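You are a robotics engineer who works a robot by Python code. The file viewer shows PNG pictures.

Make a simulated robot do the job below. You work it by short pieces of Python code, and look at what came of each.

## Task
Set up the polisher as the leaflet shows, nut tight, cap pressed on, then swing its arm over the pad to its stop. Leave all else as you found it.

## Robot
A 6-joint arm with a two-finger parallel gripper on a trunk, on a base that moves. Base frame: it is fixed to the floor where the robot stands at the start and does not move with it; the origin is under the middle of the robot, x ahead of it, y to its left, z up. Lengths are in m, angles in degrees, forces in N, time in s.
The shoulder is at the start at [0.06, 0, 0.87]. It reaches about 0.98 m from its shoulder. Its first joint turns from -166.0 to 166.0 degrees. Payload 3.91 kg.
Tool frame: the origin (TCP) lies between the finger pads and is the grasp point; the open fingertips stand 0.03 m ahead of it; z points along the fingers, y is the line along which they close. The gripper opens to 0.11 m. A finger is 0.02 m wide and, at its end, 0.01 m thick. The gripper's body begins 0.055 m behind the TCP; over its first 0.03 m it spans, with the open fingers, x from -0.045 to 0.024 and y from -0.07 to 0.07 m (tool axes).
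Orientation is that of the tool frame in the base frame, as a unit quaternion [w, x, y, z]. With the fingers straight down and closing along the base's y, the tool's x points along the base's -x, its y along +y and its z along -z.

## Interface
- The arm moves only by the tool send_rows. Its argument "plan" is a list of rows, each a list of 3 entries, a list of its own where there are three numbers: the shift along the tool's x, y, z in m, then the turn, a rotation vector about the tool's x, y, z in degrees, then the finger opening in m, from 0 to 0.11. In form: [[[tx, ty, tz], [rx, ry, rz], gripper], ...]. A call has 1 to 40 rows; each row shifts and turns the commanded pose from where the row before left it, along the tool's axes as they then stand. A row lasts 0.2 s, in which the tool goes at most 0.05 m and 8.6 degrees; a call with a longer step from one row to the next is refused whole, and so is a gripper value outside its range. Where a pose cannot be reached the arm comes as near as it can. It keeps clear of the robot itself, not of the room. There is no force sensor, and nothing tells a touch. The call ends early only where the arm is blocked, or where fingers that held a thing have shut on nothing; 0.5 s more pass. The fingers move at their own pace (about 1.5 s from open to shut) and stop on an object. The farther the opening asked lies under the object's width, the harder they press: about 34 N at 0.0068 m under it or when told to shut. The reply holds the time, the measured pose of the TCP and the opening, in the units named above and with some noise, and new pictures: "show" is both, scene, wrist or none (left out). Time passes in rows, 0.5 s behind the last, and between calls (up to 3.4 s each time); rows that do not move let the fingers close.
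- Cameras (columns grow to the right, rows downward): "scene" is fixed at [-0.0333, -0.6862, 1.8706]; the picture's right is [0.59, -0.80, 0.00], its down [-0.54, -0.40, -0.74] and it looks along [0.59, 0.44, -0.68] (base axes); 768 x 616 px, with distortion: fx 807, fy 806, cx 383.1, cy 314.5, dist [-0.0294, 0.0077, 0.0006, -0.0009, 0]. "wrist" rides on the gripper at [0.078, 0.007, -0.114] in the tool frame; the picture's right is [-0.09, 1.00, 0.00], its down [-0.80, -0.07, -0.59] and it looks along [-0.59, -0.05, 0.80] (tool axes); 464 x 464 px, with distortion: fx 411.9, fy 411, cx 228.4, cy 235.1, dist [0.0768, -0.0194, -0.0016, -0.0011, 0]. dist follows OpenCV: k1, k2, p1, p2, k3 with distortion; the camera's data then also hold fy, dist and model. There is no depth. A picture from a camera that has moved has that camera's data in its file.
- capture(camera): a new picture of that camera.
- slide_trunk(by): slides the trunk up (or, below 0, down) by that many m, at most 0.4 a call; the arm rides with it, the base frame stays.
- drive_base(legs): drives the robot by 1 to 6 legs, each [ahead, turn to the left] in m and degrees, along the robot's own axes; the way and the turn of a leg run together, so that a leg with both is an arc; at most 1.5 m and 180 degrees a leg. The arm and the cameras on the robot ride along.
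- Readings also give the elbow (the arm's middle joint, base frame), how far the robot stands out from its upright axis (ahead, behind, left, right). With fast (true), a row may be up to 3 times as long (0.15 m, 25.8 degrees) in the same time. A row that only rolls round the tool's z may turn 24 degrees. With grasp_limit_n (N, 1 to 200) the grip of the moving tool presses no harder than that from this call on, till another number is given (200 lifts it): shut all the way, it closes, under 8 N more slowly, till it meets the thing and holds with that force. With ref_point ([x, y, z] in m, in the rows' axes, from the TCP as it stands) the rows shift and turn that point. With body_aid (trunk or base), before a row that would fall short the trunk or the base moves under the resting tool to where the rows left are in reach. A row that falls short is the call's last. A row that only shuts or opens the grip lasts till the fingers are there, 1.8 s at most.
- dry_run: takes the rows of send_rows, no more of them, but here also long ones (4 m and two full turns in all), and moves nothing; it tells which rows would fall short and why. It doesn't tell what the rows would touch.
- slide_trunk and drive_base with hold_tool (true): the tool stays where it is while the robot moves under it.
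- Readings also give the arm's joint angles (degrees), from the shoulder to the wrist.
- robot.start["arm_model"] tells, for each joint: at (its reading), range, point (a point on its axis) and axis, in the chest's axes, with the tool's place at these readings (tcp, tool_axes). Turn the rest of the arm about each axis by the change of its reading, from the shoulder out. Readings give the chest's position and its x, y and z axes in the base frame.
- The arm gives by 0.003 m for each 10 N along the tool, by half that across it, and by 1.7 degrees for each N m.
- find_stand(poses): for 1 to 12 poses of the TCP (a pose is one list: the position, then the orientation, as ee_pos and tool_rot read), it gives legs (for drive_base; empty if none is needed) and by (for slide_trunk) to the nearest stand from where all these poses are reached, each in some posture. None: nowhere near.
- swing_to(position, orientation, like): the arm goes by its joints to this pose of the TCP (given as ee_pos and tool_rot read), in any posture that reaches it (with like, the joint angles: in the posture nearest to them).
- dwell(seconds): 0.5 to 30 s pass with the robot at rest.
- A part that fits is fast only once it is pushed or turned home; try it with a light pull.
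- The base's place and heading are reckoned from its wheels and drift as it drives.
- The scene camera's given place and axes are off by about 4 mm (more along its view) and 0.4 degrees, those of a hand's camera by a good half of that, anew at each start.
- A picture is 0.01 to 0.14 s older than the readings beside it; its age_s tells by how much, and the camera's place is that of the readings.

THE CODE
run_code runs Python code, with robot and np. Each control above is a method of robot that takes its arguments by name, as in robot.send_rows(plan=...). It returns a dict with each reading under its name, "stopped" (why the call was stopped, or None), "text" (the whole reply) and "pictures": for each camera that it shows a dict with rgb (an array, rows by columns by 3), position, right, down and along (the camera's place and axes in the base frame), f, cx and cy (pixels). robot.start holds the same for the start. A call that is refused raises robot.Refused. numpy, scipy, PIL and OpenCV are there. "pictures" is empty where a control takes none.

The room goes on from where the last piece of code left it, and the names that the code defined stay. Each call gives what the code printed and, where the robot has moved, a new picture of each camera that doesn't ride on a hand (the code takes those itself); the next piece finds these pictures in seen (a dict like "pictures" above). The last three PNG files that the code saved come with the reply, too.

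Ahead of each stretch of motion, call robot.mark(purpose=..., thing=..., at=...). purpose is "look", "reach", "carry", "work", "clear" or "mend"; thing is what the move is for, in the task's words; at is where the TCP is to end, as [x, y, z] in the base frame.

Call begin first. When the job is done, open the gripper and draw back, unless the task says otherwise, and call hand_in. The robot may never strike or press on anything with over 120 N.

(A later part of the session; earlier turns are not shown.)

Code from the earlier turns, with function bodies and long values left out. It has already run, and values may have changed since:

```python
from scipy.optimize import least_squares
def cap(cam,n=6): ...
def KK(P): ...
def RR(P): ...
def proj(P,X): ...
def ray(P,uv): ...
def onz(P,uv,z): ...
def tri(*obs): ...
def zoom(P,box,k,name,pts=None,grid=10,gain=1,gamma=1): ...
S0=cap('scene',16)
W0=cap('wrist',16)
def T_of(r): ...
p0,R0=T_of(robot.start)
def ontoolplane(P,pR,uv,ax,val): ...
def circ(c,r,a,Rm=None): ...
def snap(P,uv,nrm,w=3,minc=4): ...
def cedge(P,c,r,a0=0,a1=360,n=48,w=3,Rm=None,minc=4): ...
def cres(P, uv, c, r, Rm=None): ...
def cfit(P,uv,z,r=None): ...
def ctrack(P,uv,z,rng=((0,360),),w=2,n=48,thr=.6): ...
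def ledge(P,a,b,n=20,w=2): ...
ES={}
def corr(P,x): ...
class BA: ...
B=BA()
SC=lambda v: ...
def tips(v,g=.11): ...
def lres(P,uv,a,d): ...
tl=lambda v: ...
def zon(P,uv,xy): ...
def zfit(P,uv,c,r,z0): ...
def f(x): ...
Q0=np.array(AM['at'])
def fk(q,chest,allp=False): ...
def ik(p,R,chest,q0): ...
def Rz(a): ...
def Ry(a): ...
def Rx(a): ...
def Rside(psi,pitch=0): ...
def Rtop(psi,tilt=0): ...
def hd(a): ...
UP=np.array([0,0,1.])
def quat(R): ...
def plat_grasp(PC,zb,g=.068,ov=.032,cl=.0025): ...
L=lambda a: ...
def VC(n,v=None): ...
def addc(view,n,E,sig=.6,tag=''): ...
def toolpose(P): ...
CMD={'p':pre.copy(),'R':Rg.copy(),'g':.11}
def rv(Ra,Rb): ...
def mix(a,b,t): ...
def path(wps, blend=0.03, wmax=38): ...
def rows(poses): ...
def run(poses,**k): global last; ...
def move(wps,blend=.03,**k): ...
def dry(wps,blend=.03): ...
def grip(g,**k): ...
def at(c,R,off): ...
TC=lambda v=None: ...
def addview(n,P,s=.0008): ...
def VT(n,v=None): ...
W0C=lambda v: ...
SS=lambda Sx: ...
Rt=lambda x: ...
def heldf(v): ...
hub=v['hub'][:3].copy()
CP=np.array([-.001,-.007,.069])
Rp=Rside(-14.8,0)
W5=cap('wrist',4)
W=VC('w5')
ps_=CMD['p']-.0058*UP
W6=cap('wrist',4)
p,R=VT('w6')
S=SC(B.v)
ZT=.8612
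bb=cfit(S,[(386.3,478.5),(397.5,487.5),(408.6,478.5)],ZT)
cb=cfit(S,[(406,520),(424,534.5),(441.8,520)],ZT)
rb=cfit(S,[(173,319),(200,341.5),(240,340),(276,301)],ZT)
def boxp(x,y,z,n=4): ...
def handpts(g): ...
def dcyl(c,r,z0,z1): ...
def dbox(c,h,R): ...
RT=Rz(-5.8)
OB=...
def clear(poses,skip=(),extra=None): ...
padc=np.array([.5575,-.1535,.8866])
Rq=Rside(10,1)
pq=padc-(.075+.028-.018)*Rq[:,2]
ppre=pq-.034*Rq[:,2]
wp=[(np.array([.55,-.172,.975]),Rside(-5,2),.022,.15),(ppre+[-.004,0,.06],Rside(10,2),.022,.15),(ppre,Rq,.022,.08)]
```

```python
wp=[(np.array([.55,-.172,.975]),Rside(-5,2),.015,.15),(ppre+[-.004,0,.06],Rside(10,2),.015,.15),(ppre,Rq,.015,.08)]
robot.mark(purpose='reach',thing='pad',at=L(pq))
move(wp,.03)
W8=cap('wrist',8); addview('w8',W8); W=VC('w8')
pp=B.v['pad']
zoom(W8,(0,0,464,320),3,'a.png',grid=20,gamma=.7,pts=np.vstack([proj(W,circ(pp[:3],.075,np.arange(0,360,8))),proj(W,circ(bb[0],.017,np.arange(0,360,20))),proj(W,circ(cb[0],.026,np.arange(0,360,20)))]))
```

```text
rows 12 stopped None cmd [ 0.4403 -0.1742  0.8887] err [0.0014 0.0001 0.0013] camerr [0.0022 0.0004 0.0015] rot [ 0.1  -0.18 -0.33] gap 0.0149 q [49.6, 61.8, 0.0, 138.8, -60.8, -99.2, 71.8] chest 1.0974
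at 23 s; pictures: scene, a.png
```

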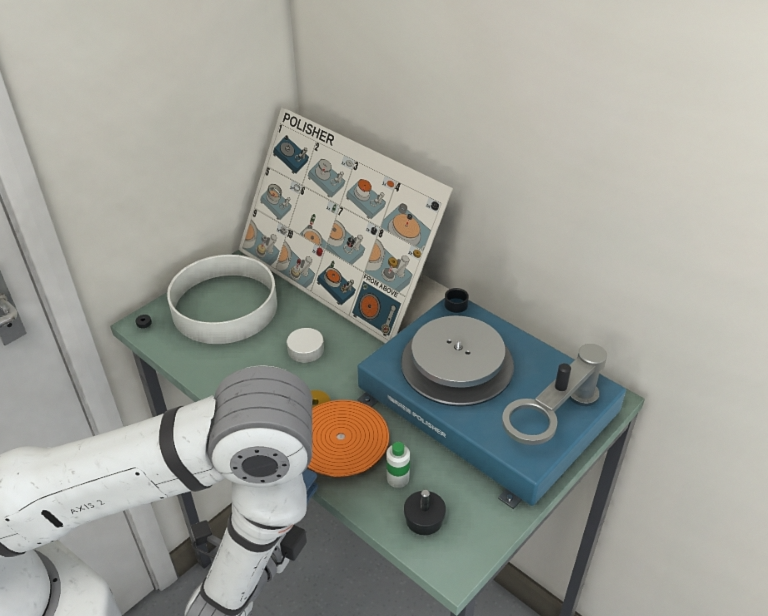

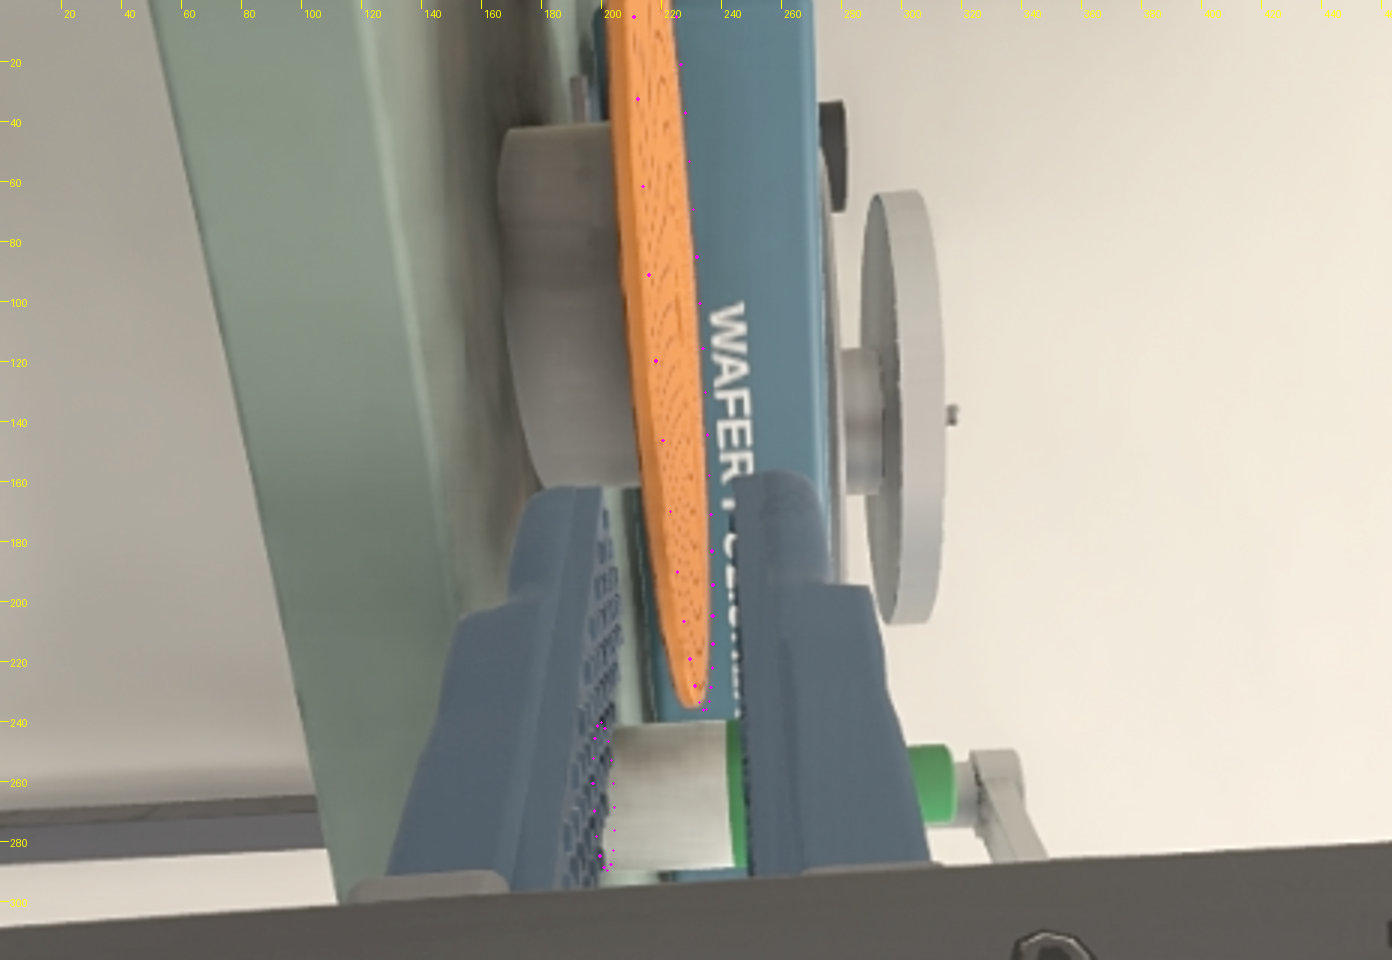

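```python
S8=cap('scene',12)
pq2=pq-.0012*UP
move([(pq2,Rq,.015,.06)]); grip(0.)
if last['finger_gap']>.001:
    CPD=np.array([0,0,.085]); Rp=Rside(-4,3.5)
    tg=np.array([.7678,-.2293,.984])
    wp=[(pq2+[.012,.002,.10],Rside(10,3),0,.12),(at([.66,-.185,.995],Rside(0,3.5),CPD),Rside(0,3.5),0,.15),(at(tg,Rp,CPD),Rp,0,.12)]
    res=clear(path(wp,.04),skip=('pad','stand2','table'),extra=circ(CPD,.075,np.arange(0,360,10),Rx(90)))
    if min(x[0] for x in res.values())>.005 and 'every row' in dry(wp,.04):
        robot.mark(purpose='carry',thing='pad',at=L(at(tg-.02*UP,Rp,CPD)))
        move(wp,.04)
W9=cap('wrist',8); S9=cap('scene',12)
zoom(W9,(0,0,464,320),3,'a.png',grid=20,gamma=.9); zoom(S9,(340,260,540,440),6,'b.png',grid=10)
```

```text
rows 5 stopped None cmd [ 0.4738 -0.1683  0.8869] err [0.0013 0.0002 0.0004] camerr [ 0.0007 -0.0005  0.0001] rot [-0.29 -0.15  0.02] gap 0.0149 q [43.8, 61.7, 0.0, 136.0, -54.8, -99.6, 75.7] chest 1.0974
rows 1 stopped None cmd [ 0.4738 -0.1683  0.8869] err [0.0014 0.0001 0.0003] camerr [ 0.0008 -0.0006 -0.0001] rot [-0.32 -0.16  0.02] gap 0.0026 q [43.7, 61.8, 0.0, 135.9, -54.8, -99.6, 75.6] chest 1.0974
clearance {'base': (0.0271, 1), 'bottle': (0.0088, 11), 'yw': (0.0206, 0), 'platen': (0.0195, 12), 'stud': (0.0132, 8)} of 13
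every row is in reach
rows 13 stopped None cmd [ 0.6832 -0.2234  0.9892] err [ 0.0007 -0.0001 -0.0002] camerr [ 0.0027  0.0015 -0.0004] rot [-0.12  0.08 -0.19] gap 0.0026 q [26.5, 47.2, 0.0, 114.9, -24.1, -70.2, 97.1] chest 1.0974
at 29 s; pictures: scene, a.png, b.png
```

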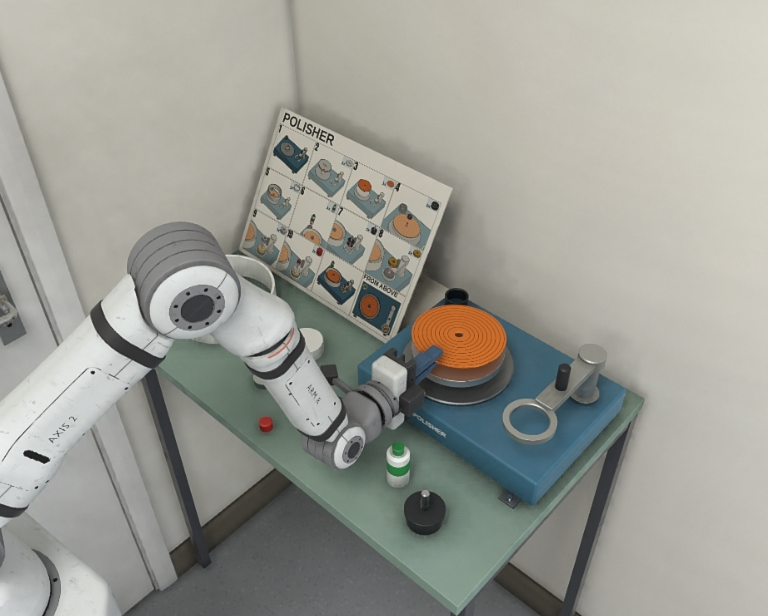

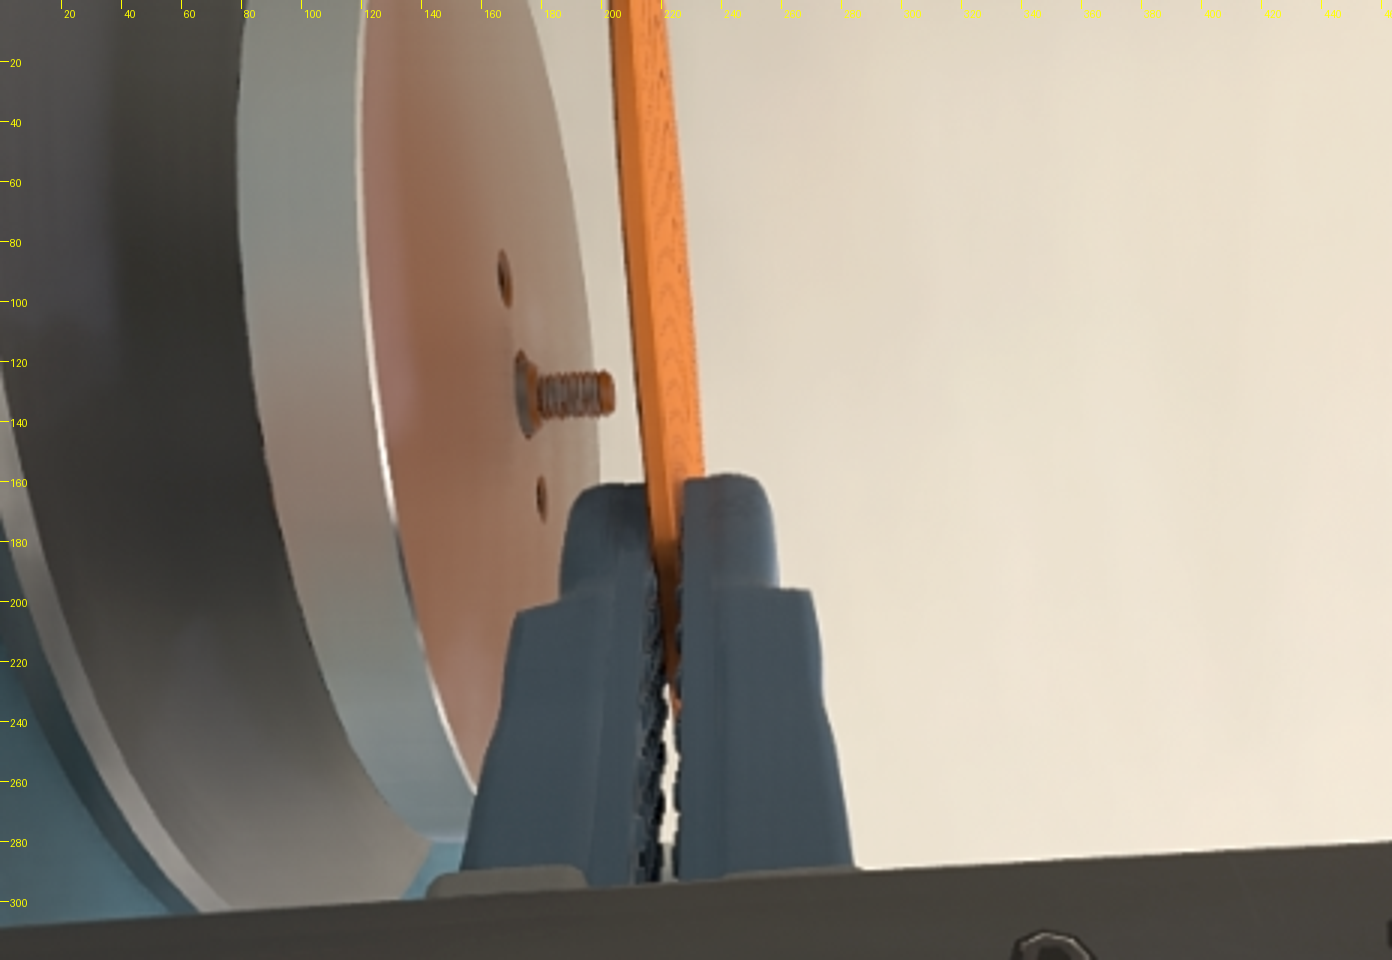

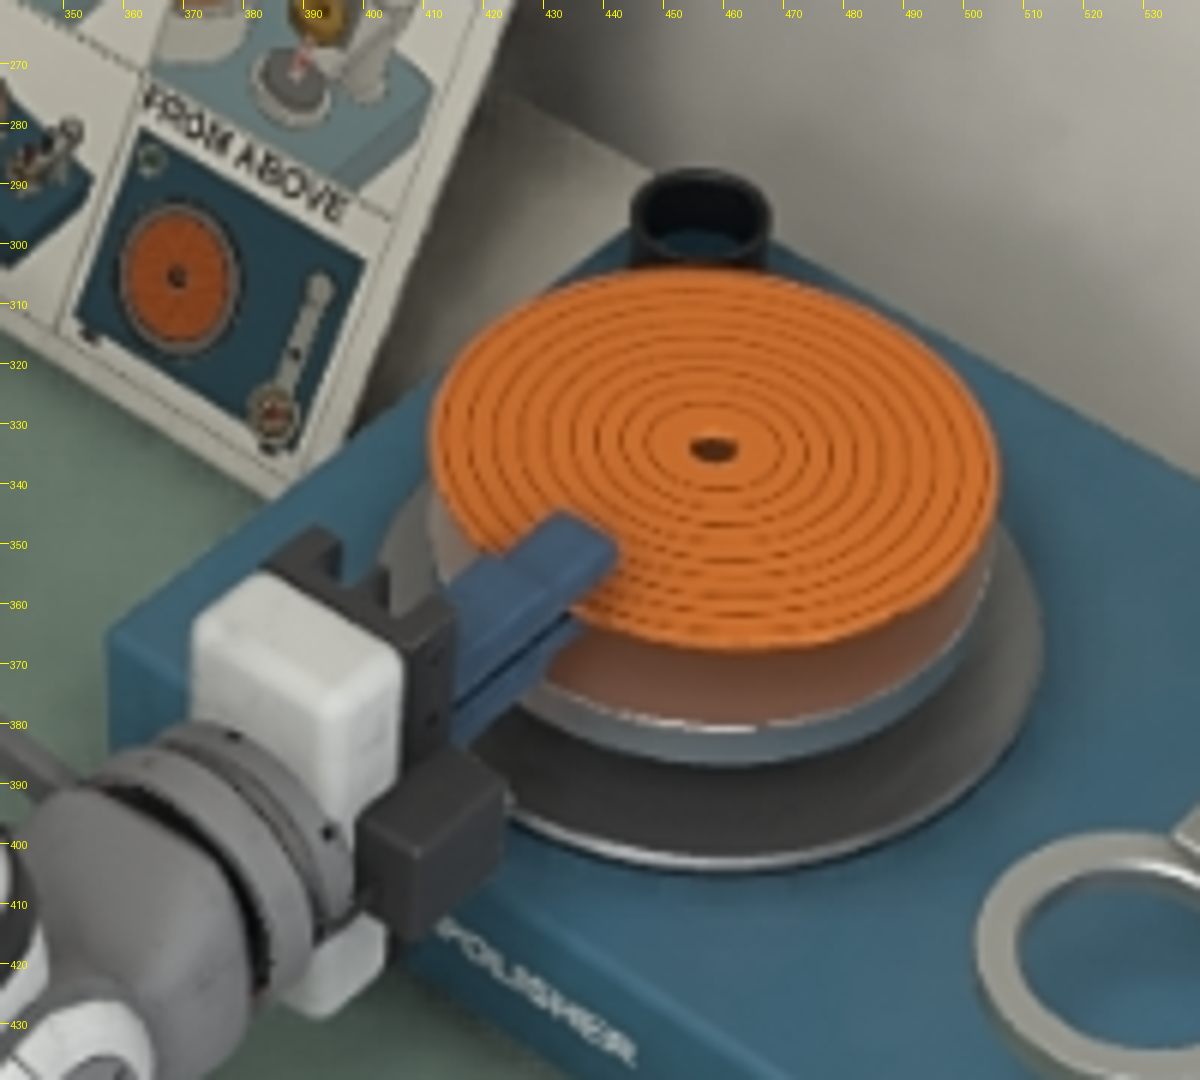

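```python
addview('w9',W9);W=VC('w9');p,R=VT('w9')
Rh=R@Rx(-90); c=p+R@[0,.0015,.085]
E=cedge(SS(S9),c,.0747,-70,120,40,2,Rh)
o=least_squares(lambda x:cres(S,E,[x[0],x[1],c[2]],.0747,Rh),c[:2],x_scale=.001);print('pad by rim',o.x,c[2],'by hole',onz(S,(458.4,334.2),c[2]-.0005),'spindle',hub,tri((W,(203.5,130.7)),(S,(458.3,340.3))))
print('platen by hole',onz(S,(457.7,346.6),.9577))
d=np.r_[hub[:2]-(o.x+onz(S,(458.4,334.2),c[2]-.0005)[:2])/2,0];print(d)
if np.linalg.norm(d)<.003:
    Rp=Rside(-11,5.7); tg2=np.r_[(tg+d)[:2],.9675]
    wp=[(at(tg+d-.007*UP,Rside(-8,4.7),CPD),Rside(-8,4.7),0,.03),(at(tg2,Rp,CPD),Rp,0,.02)]
    clear(path(wp,.003),skip=('pad',))
    move(wp,.003)
    W10=cap('wrist',4); zoom(W10,(0,0,464,320),3,'a.png',grid=20,gamma=.9)
```

```text
pad by rim [ 0.7691 -0.2276] 0.9853155350864424 by hole [ 0.7692 -0.2275  0.9848] spindle [ 0.7681 -0.2292  0.9437] (array([ 0.7684, -0.2286,  0.9726]), [0.0, 0.0])
platen by hole [ 0.769  -0.2281  0.9577]
[-0.0011 -0.0017  0.    ]
clearance {'bottle': (0.0134, 0), 'platen': (0.0052, 4)} of 5
rows 5 stopped None cmd [ 0.6837 -0.2148  0.9759] err [0.0009 0.0002 0.0004] camerr [ 0.0026  0.0009 -0.0001] rot [-0.12  0.09 -0.19] gap 0.0026 q [22.6, 47.4, 0.0, 116.4, -12.5, -68.5, 93.4] chest 1.0974
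at 30 s; pictures: scene, a.png
```

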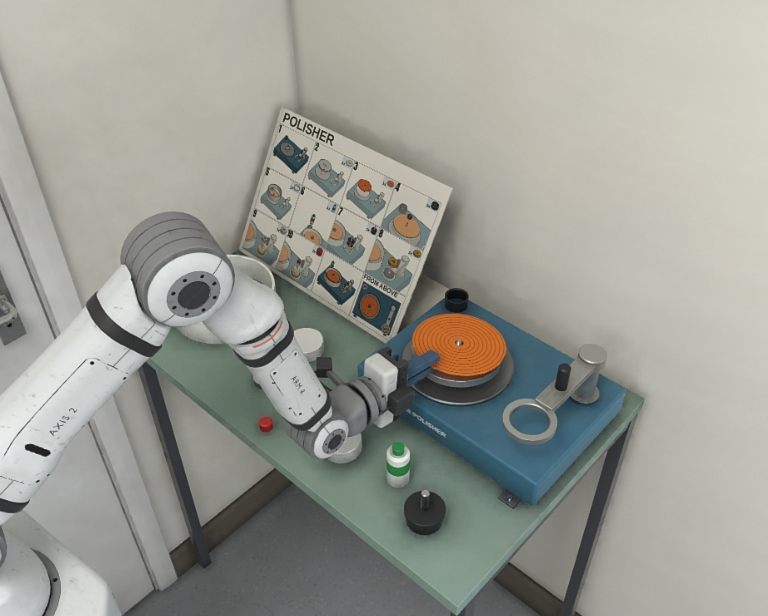

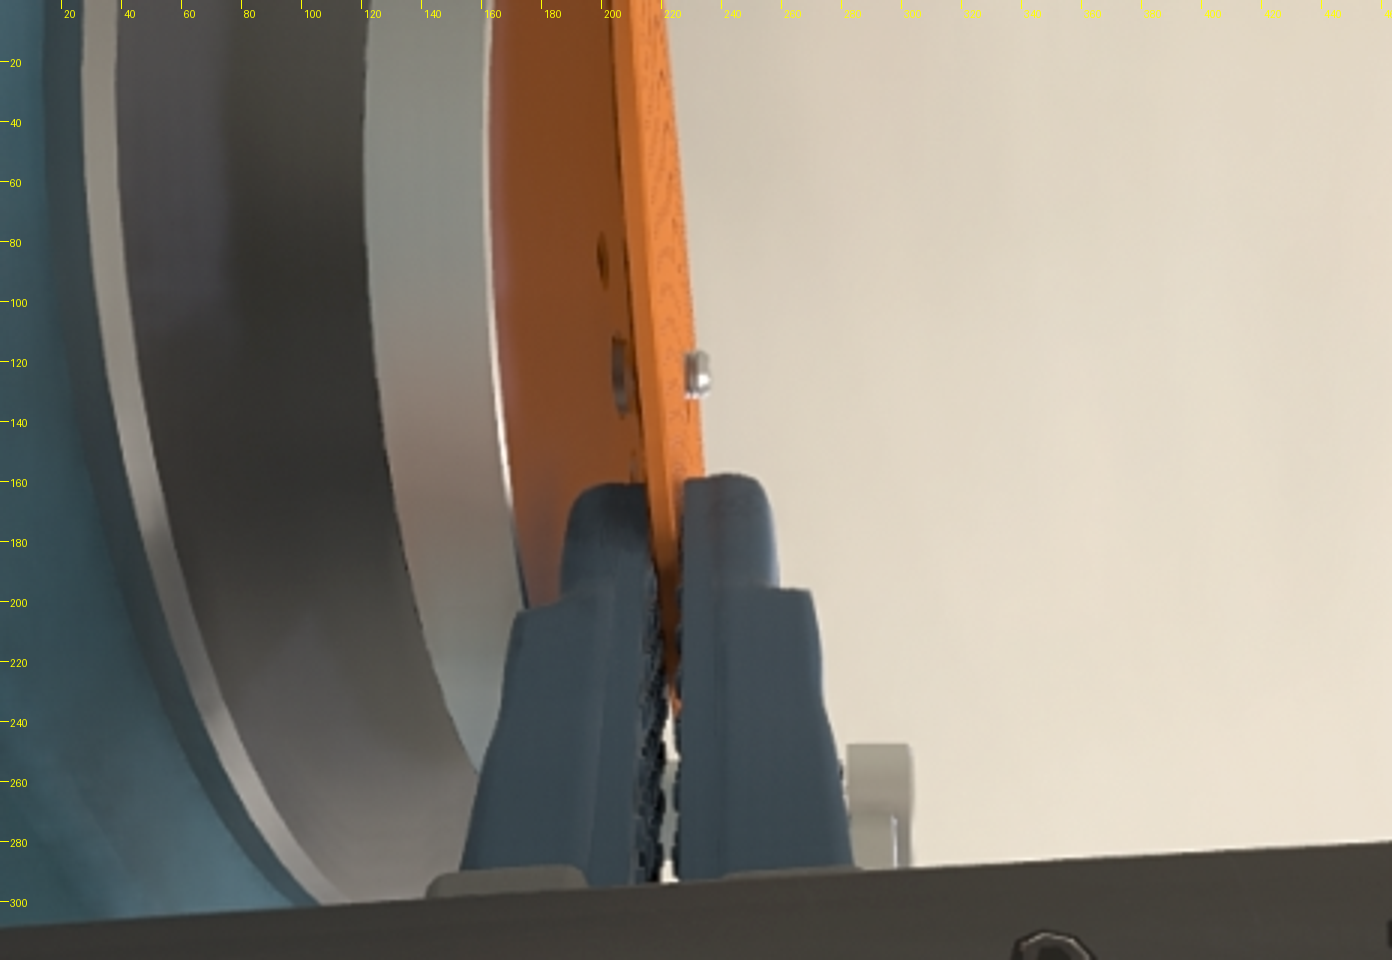

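```python
pe=CMD['p']-.033*hd(-11)
robot.mark(purpose='clear',thing='pad',at=L(pe))
grip(.0105)
move([(pe,Rp,.0105,.04)])
W11=cap('wrist',6); S11=cap('scene',12)
zoom(W11,(0,0,464,320),3,'a.png',grid=20,gamma=.9); zoom(S11,(340,260,540,440),6,'b.png',grid=10)
```

```text
rows 1 stopped None cmd [ 0.6837 -0.2148  0.9759] err [ 0.0009 -0.0001  0.0009] camerr [0.0027 0.0006 0.0004] rot [-0.13  0.1  -0.18] gap 0.0107 q [22.6, 47.3, 0.0, 116.4, -12.6, -68.5, 93.4] chest 1.0974
rows 6 stopped None cmd [ 0.6513 -0.2085  0.9759] err [ 0.0006 -0.0012 -0.0011] camerr [ 0.0026  0.0007 -0.0001] rot [-0.19  0.08 -0.17] gap 0.0107 q [23.5, 45.7, 0.0, 122.2, -13.1, -72.6, 92.6] chest 1.0974
at 33 s; pictures: scene, a.png, b.png
```

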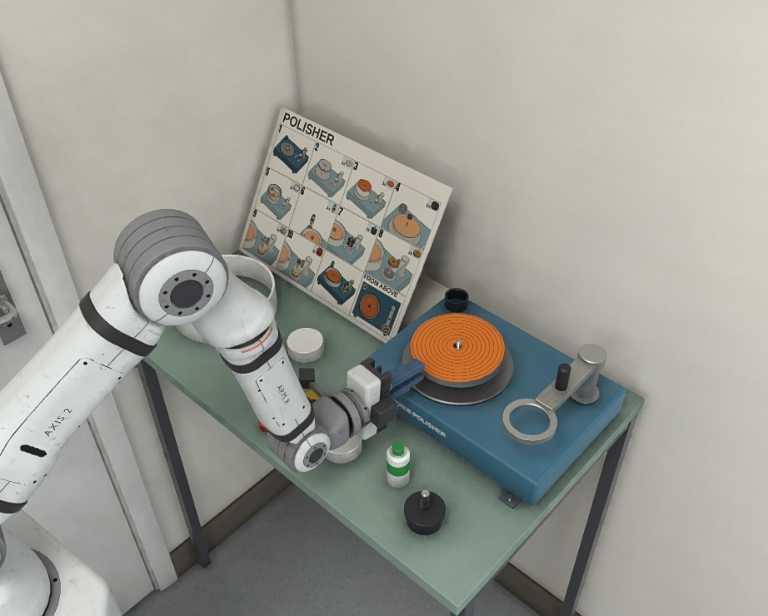

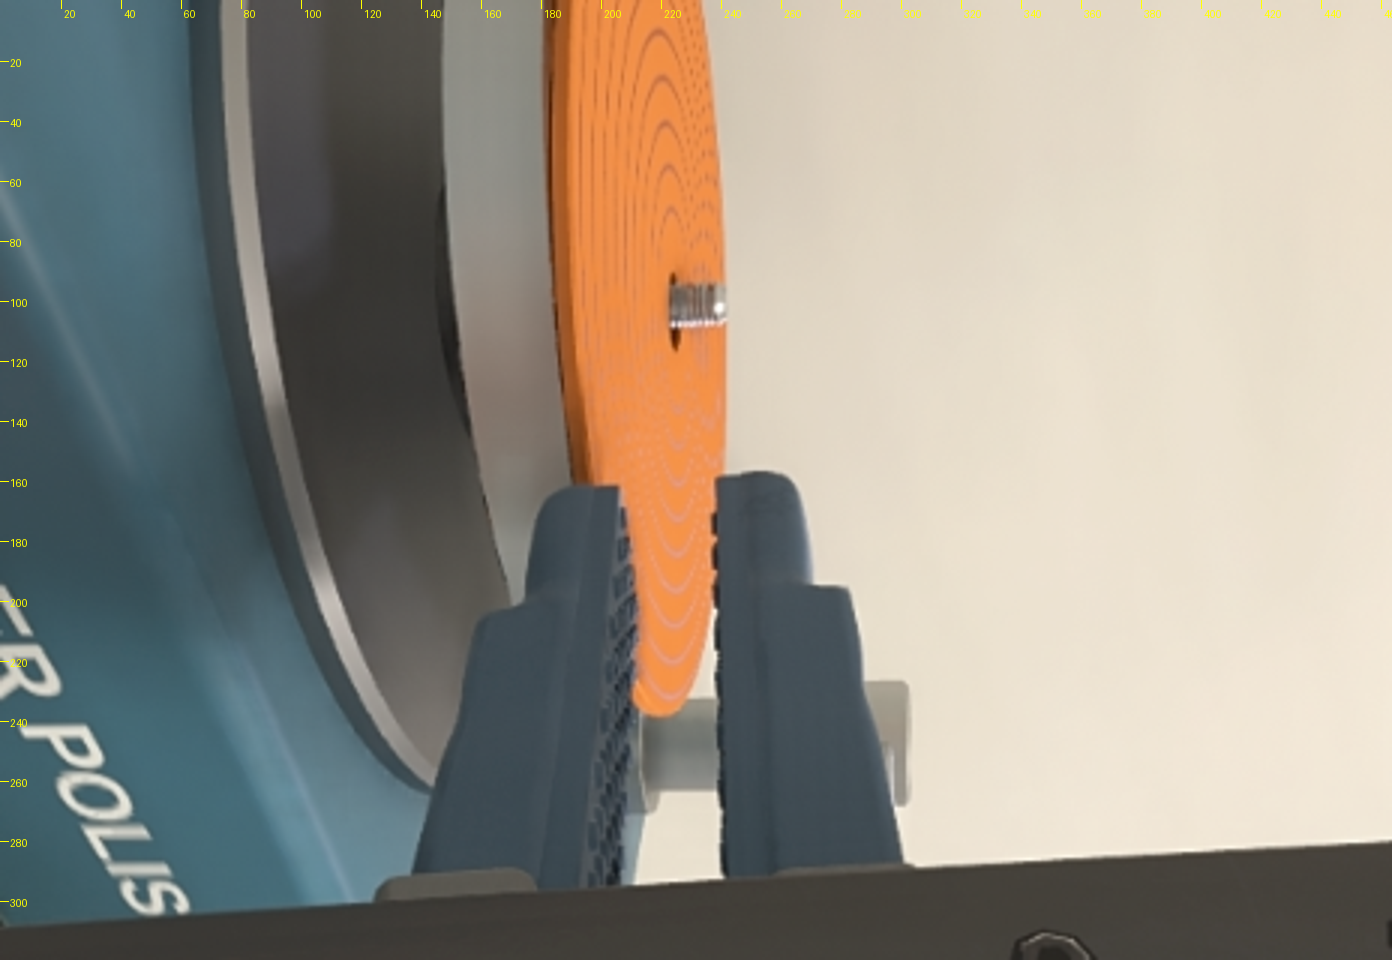

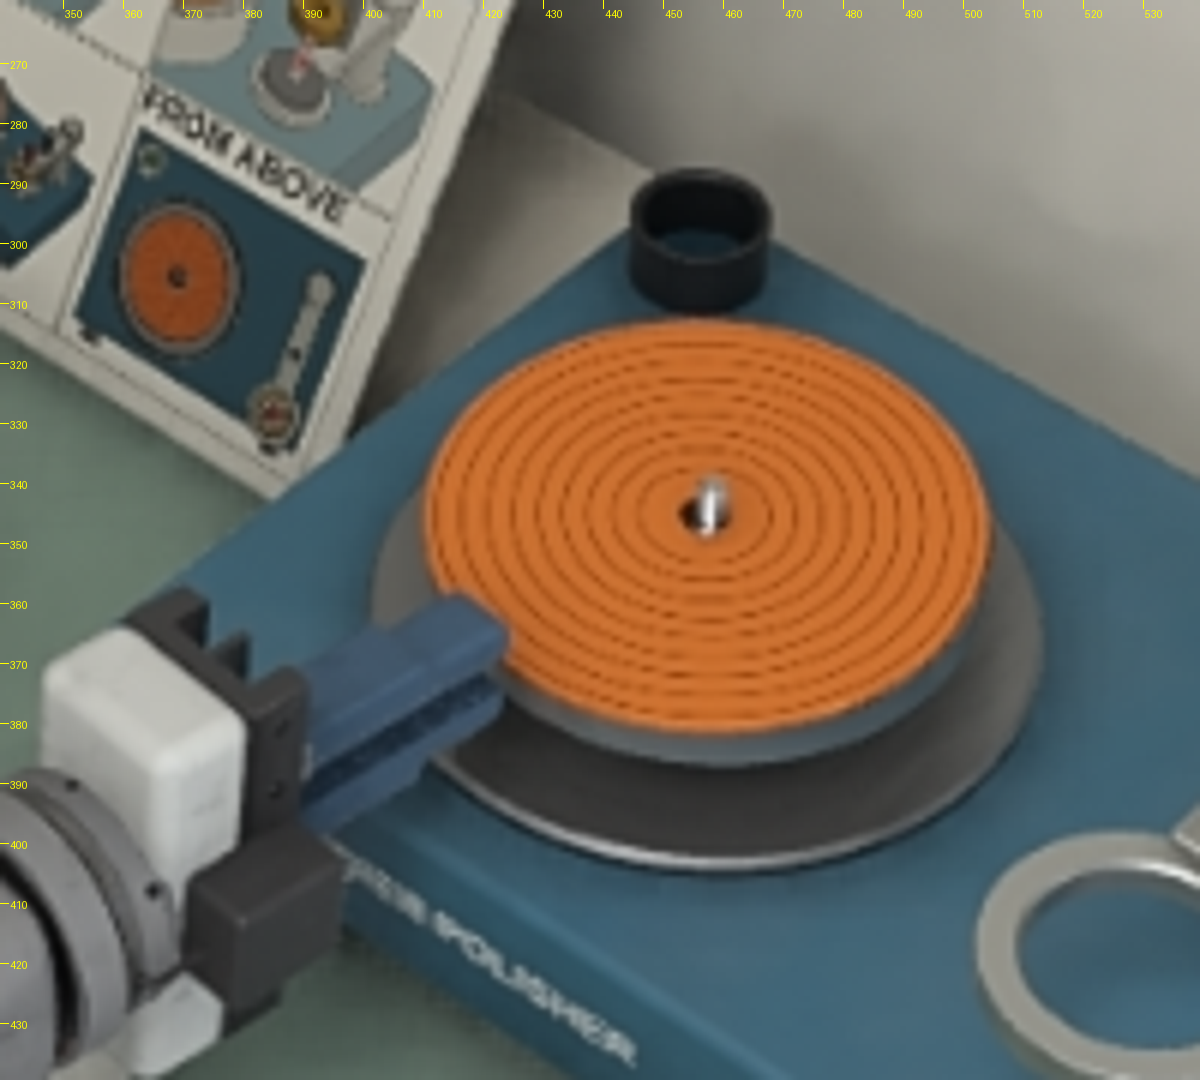

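```python
def padfit(Wn,Sn,name,show=True):
    addview(name,Wn);W=VC(name)
    return W
W=padfit(W11,S11,'w11')
print('stud',proj(W,[.7684,-.2286,.9726]))
Ef=snap(W11,[(234,10),(237,30),(239.5,55),(240.7,80),(241.5,120),(241,140),(240,152)],np.tile([1.,0],(7,1)),3)
En=snap(W11,[(190,10),(188.5,40),(189.5,70),(191.5,100),(195,130)],np.tile([1.,0],(5,1)),2.5,2)
Ew=np.vstack([Ef,En,[(219,238.3)]])
Es=cedge(SS(S11),[.766,-.2285,.963],.0747,-70,120,40,2)
o=least_squares(lambda x:np.r_[cres(S,Es,x[:3],.0747,Rt(x[3:])),cres(W,Ew,x[:3],.075,Rt(x[3:]))*.5],[.766,-.2285,.962,0,-.02],x_scale=.001,loss='soft_l1');print(o.x,np.degrees(o.x[3:]),o.fun[-13:])
zoom(W11,(130,0,290,260),5,'a.png',pts=np.vstack([proj(W,circ([.7684,-.2286,.9606],.075,np.arange(0,360,4)))]))
```

```text
stud [[240.7211 100.7103]]
[ 0.7658 -0.2285  0.9635 -0.0047 -0.0362] [-0.2707 -2.0753] [ 0.0443  0.0436  0.1534  0.0697 -0.1339 -0.1168 -0.0511  0.0416  0.12   -0.007   0.0997 -0.3037  0.0454]
at 33 s; pictures: a.png
```

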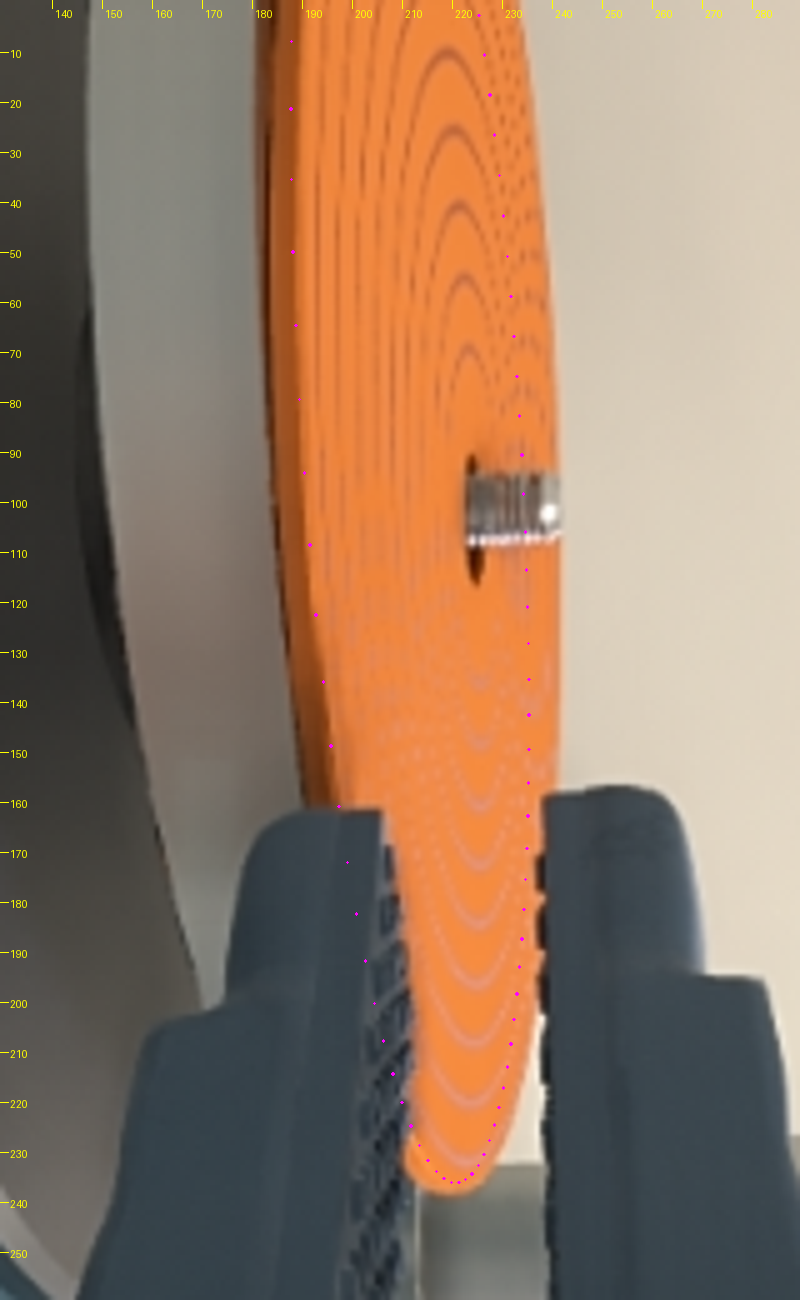

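```python
SP=np.array([.7684,-.2286,0.])
p,R=VT('w11'); tip=p+R@[0,-.0082,B.v['fing'][1]]
T=SP-.0748*hd(-11)+.9592*UP; d=T-tip; print(d)
pt=CMD['p']+d
wp=[(pt-.009*hd(-11),Rp,.0105,.025),(pt,Rp,.0105,.012)]
clear(path(wp,.002),skip=('pad',))
robot.mark(purpose='work',thing='pad',at=L(pt))
move(wp,.002)
W12=cap('wrist',6); S12=cap('scene',12); addview('w12',W12); W=VC('w12')
zoom(W12,(130,0,290,260),5,'a.png',pts=np.vstack([proj(W,circ([.7684,-.2286,.9606],.075,np.arange(0,360,4)))])); zoom(S12,(340,260,540,440),6,'b.png',grid=10)
```

```text
[ 0.0147 -0.0014 -0.0059]
clearance {'bottle': (0.0216, 5), 'platen': (0.002, 6), 'base': (0.0269, 3)} of 7
rows 7 stopped None cmd [ 0.666  -0.2099  0.9701] err [ 0.0006 -0.0007  0.0003] camerr [0.0017 0.0008 0.0003] rot [-0.21  0.11 -0.11] gap 0.0106 q [22.9, 47.2, 0.0, 119.6, -12.6, -71.4, 92.8] chest 1.0974
at 34 s; pictures: scene, a.png, b.png
```

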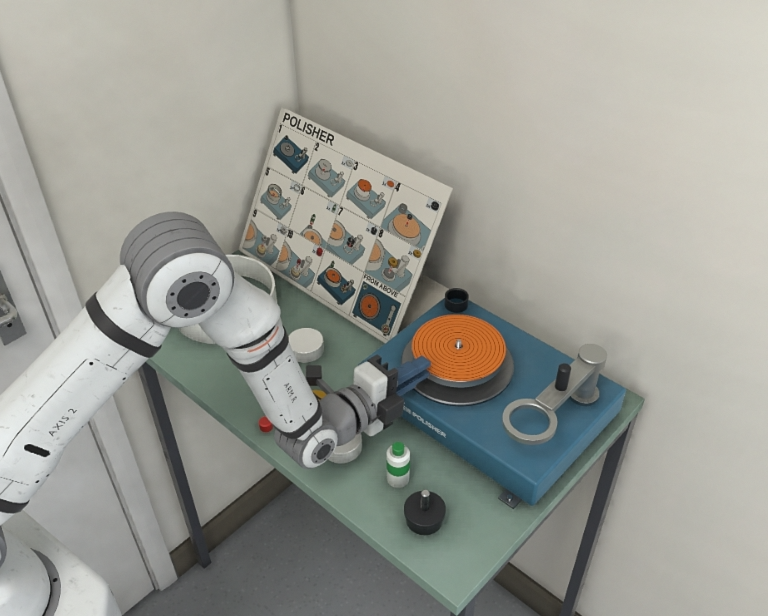

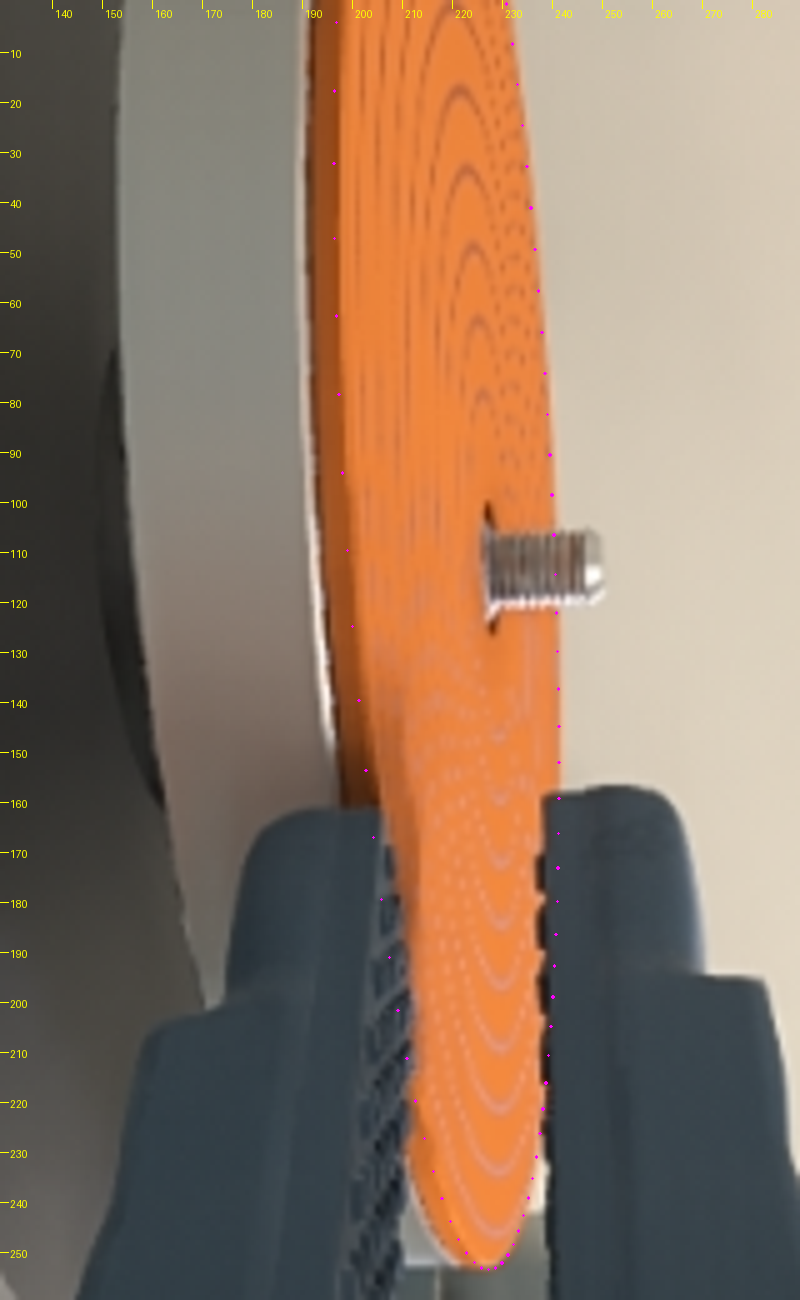

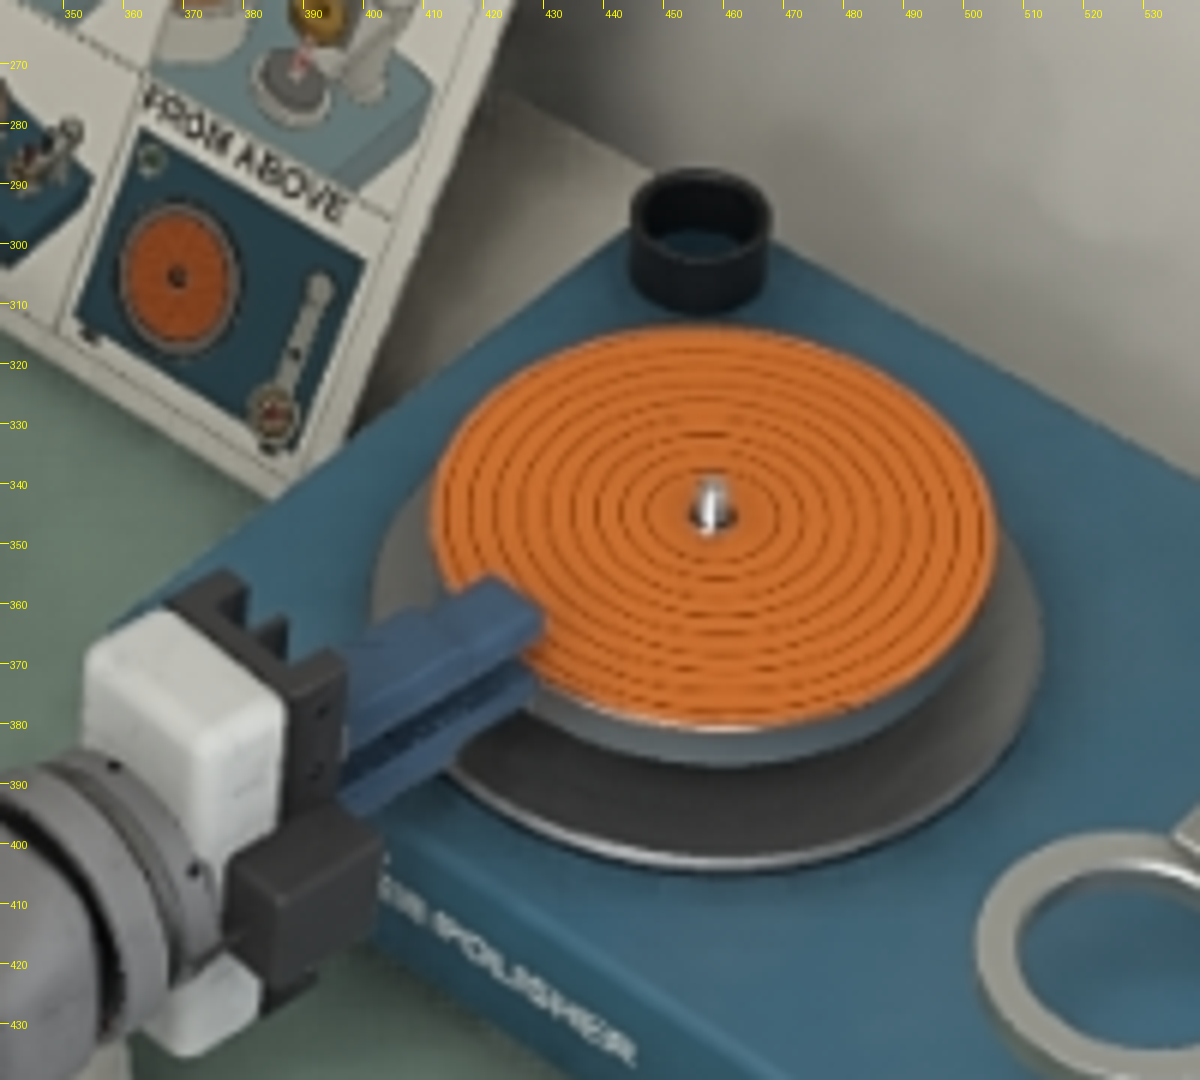

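```python
print('left wall foot',onz(S,[(178,577),(290,490)],0),'back wall foot',onz(S,[(492,575),(555,615)],0))
print('nut',[cfit(S,ES['nut'],z)[:2] for z in (.871,.873)],onz(S,(142.5,319.3),.872))
zoom(S8,(100,240,300,360),7,'a.png',gamma=.8)
ch=np.array([0,0,1.0974])
pb_=CMD['p']-.03*hd(-11)+.05*UP
qa,_=ik(pb_,Rside(-11,12),ch,last['joint angles']); nutc=onz(S,(142.7,319.5),.872)
Rn=Rtop(30); pn=np.r_[nutc[:2],.975]
qb,e=ik(pn,Rn,ch,[0,30,0,60,0,80,0]);print(qa,qb,e)
ps=[(*fk(qa+(qb-qa)*t,ch),.05) for t in np.linspace(0,1,15)]
print(np.array([x[0] for x in ps])); del OB['pad']; OB['platen']=dcyl(hub,.075,.944,.961); clear(ps)
```

```text
left wall foot [[0.4903 0.371  0.    ]
 [0.8591 0.3178 0.    ]] back wall foot [[ 0.9687 -0.2673  0.    ]
 [ 0.9673 -0.4472  0.    ]]
nut [(array([0.5647, 0.3174, 0.871 ]), np.float64(0.013414863807409912)), (array([0.5635, 0.3154, 0.873 ]), np.float64(0.013388074204130213))] [0.5636 0.3162 0.872 ]
[ 23.6  35.3   0.  126.3 -14.2 -60.2  94.5] [-32.1  39.3   0.   89.6  -0.   51.1   2.1] 0.0
[[ 0.6368 -0.2044  1.0209]
 [ 0.6581 -0.174   1.0069]
 [ 0.6757 -0.1411  0.994 ]
 [ 0.6894 -0.1059  0.9824]
 [ 0.699  -0.0689  0.9722]
 [ 0.7044 -0.0304  0.9637]
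 [ 0.7055  0.0093  0.9568]
 [ 0.7022  0.0498  0.9518]
 [ 0.6945  0.0905  0.9487]
 [ 0.6824  0.131   0.9476]
 [ 0.6662  0.171   0.9487]
 [ 0.6459  0.2099  0.9519]
 [ 0.6218  0.2472  0.9574]
 [ 0.5941  0.2827  0.9652]
 [ 0.5633  0.3158  0.9753]]
clearance {'platen': (0.0286, 1), 'base': (0.014, 4), 'stand1': (0.0247, 8), 'ring': (-0.0007, 10)} of 15
at 34 s; pictures: a.png
```

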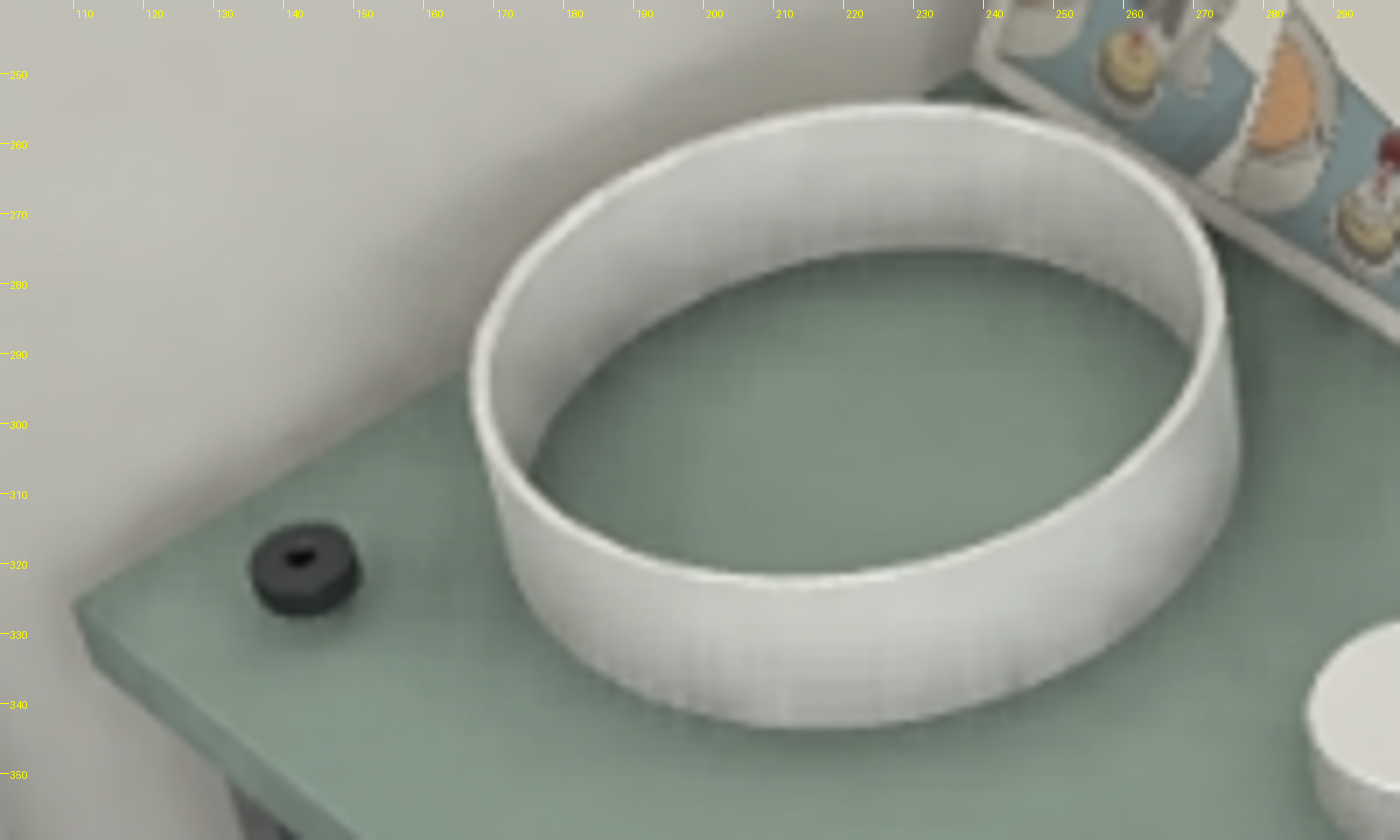

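```python
zoom(W0,(340,0,464,110),8,'a.png'); zoom(S8,(90,440,310,616),6,'b.png',gamma=.8)
pe,Re,Ps=fk(Q0,np.array([0,0,.8692]),True)
pts=np.vstack([circ(Ps[4]+[0,y,0],.03,np.arange(0,360,8),Rx(90)) for y in (-.035,.035)]+[circ(p0+[0,0,.11],.033,np.arange(0,360,8))])
zoom(S0,(80,130,230,290),7,'c.png',pts=proj(S,pts))
```

```text
at 34 s; pictures: a.png, b.png, c.png
```

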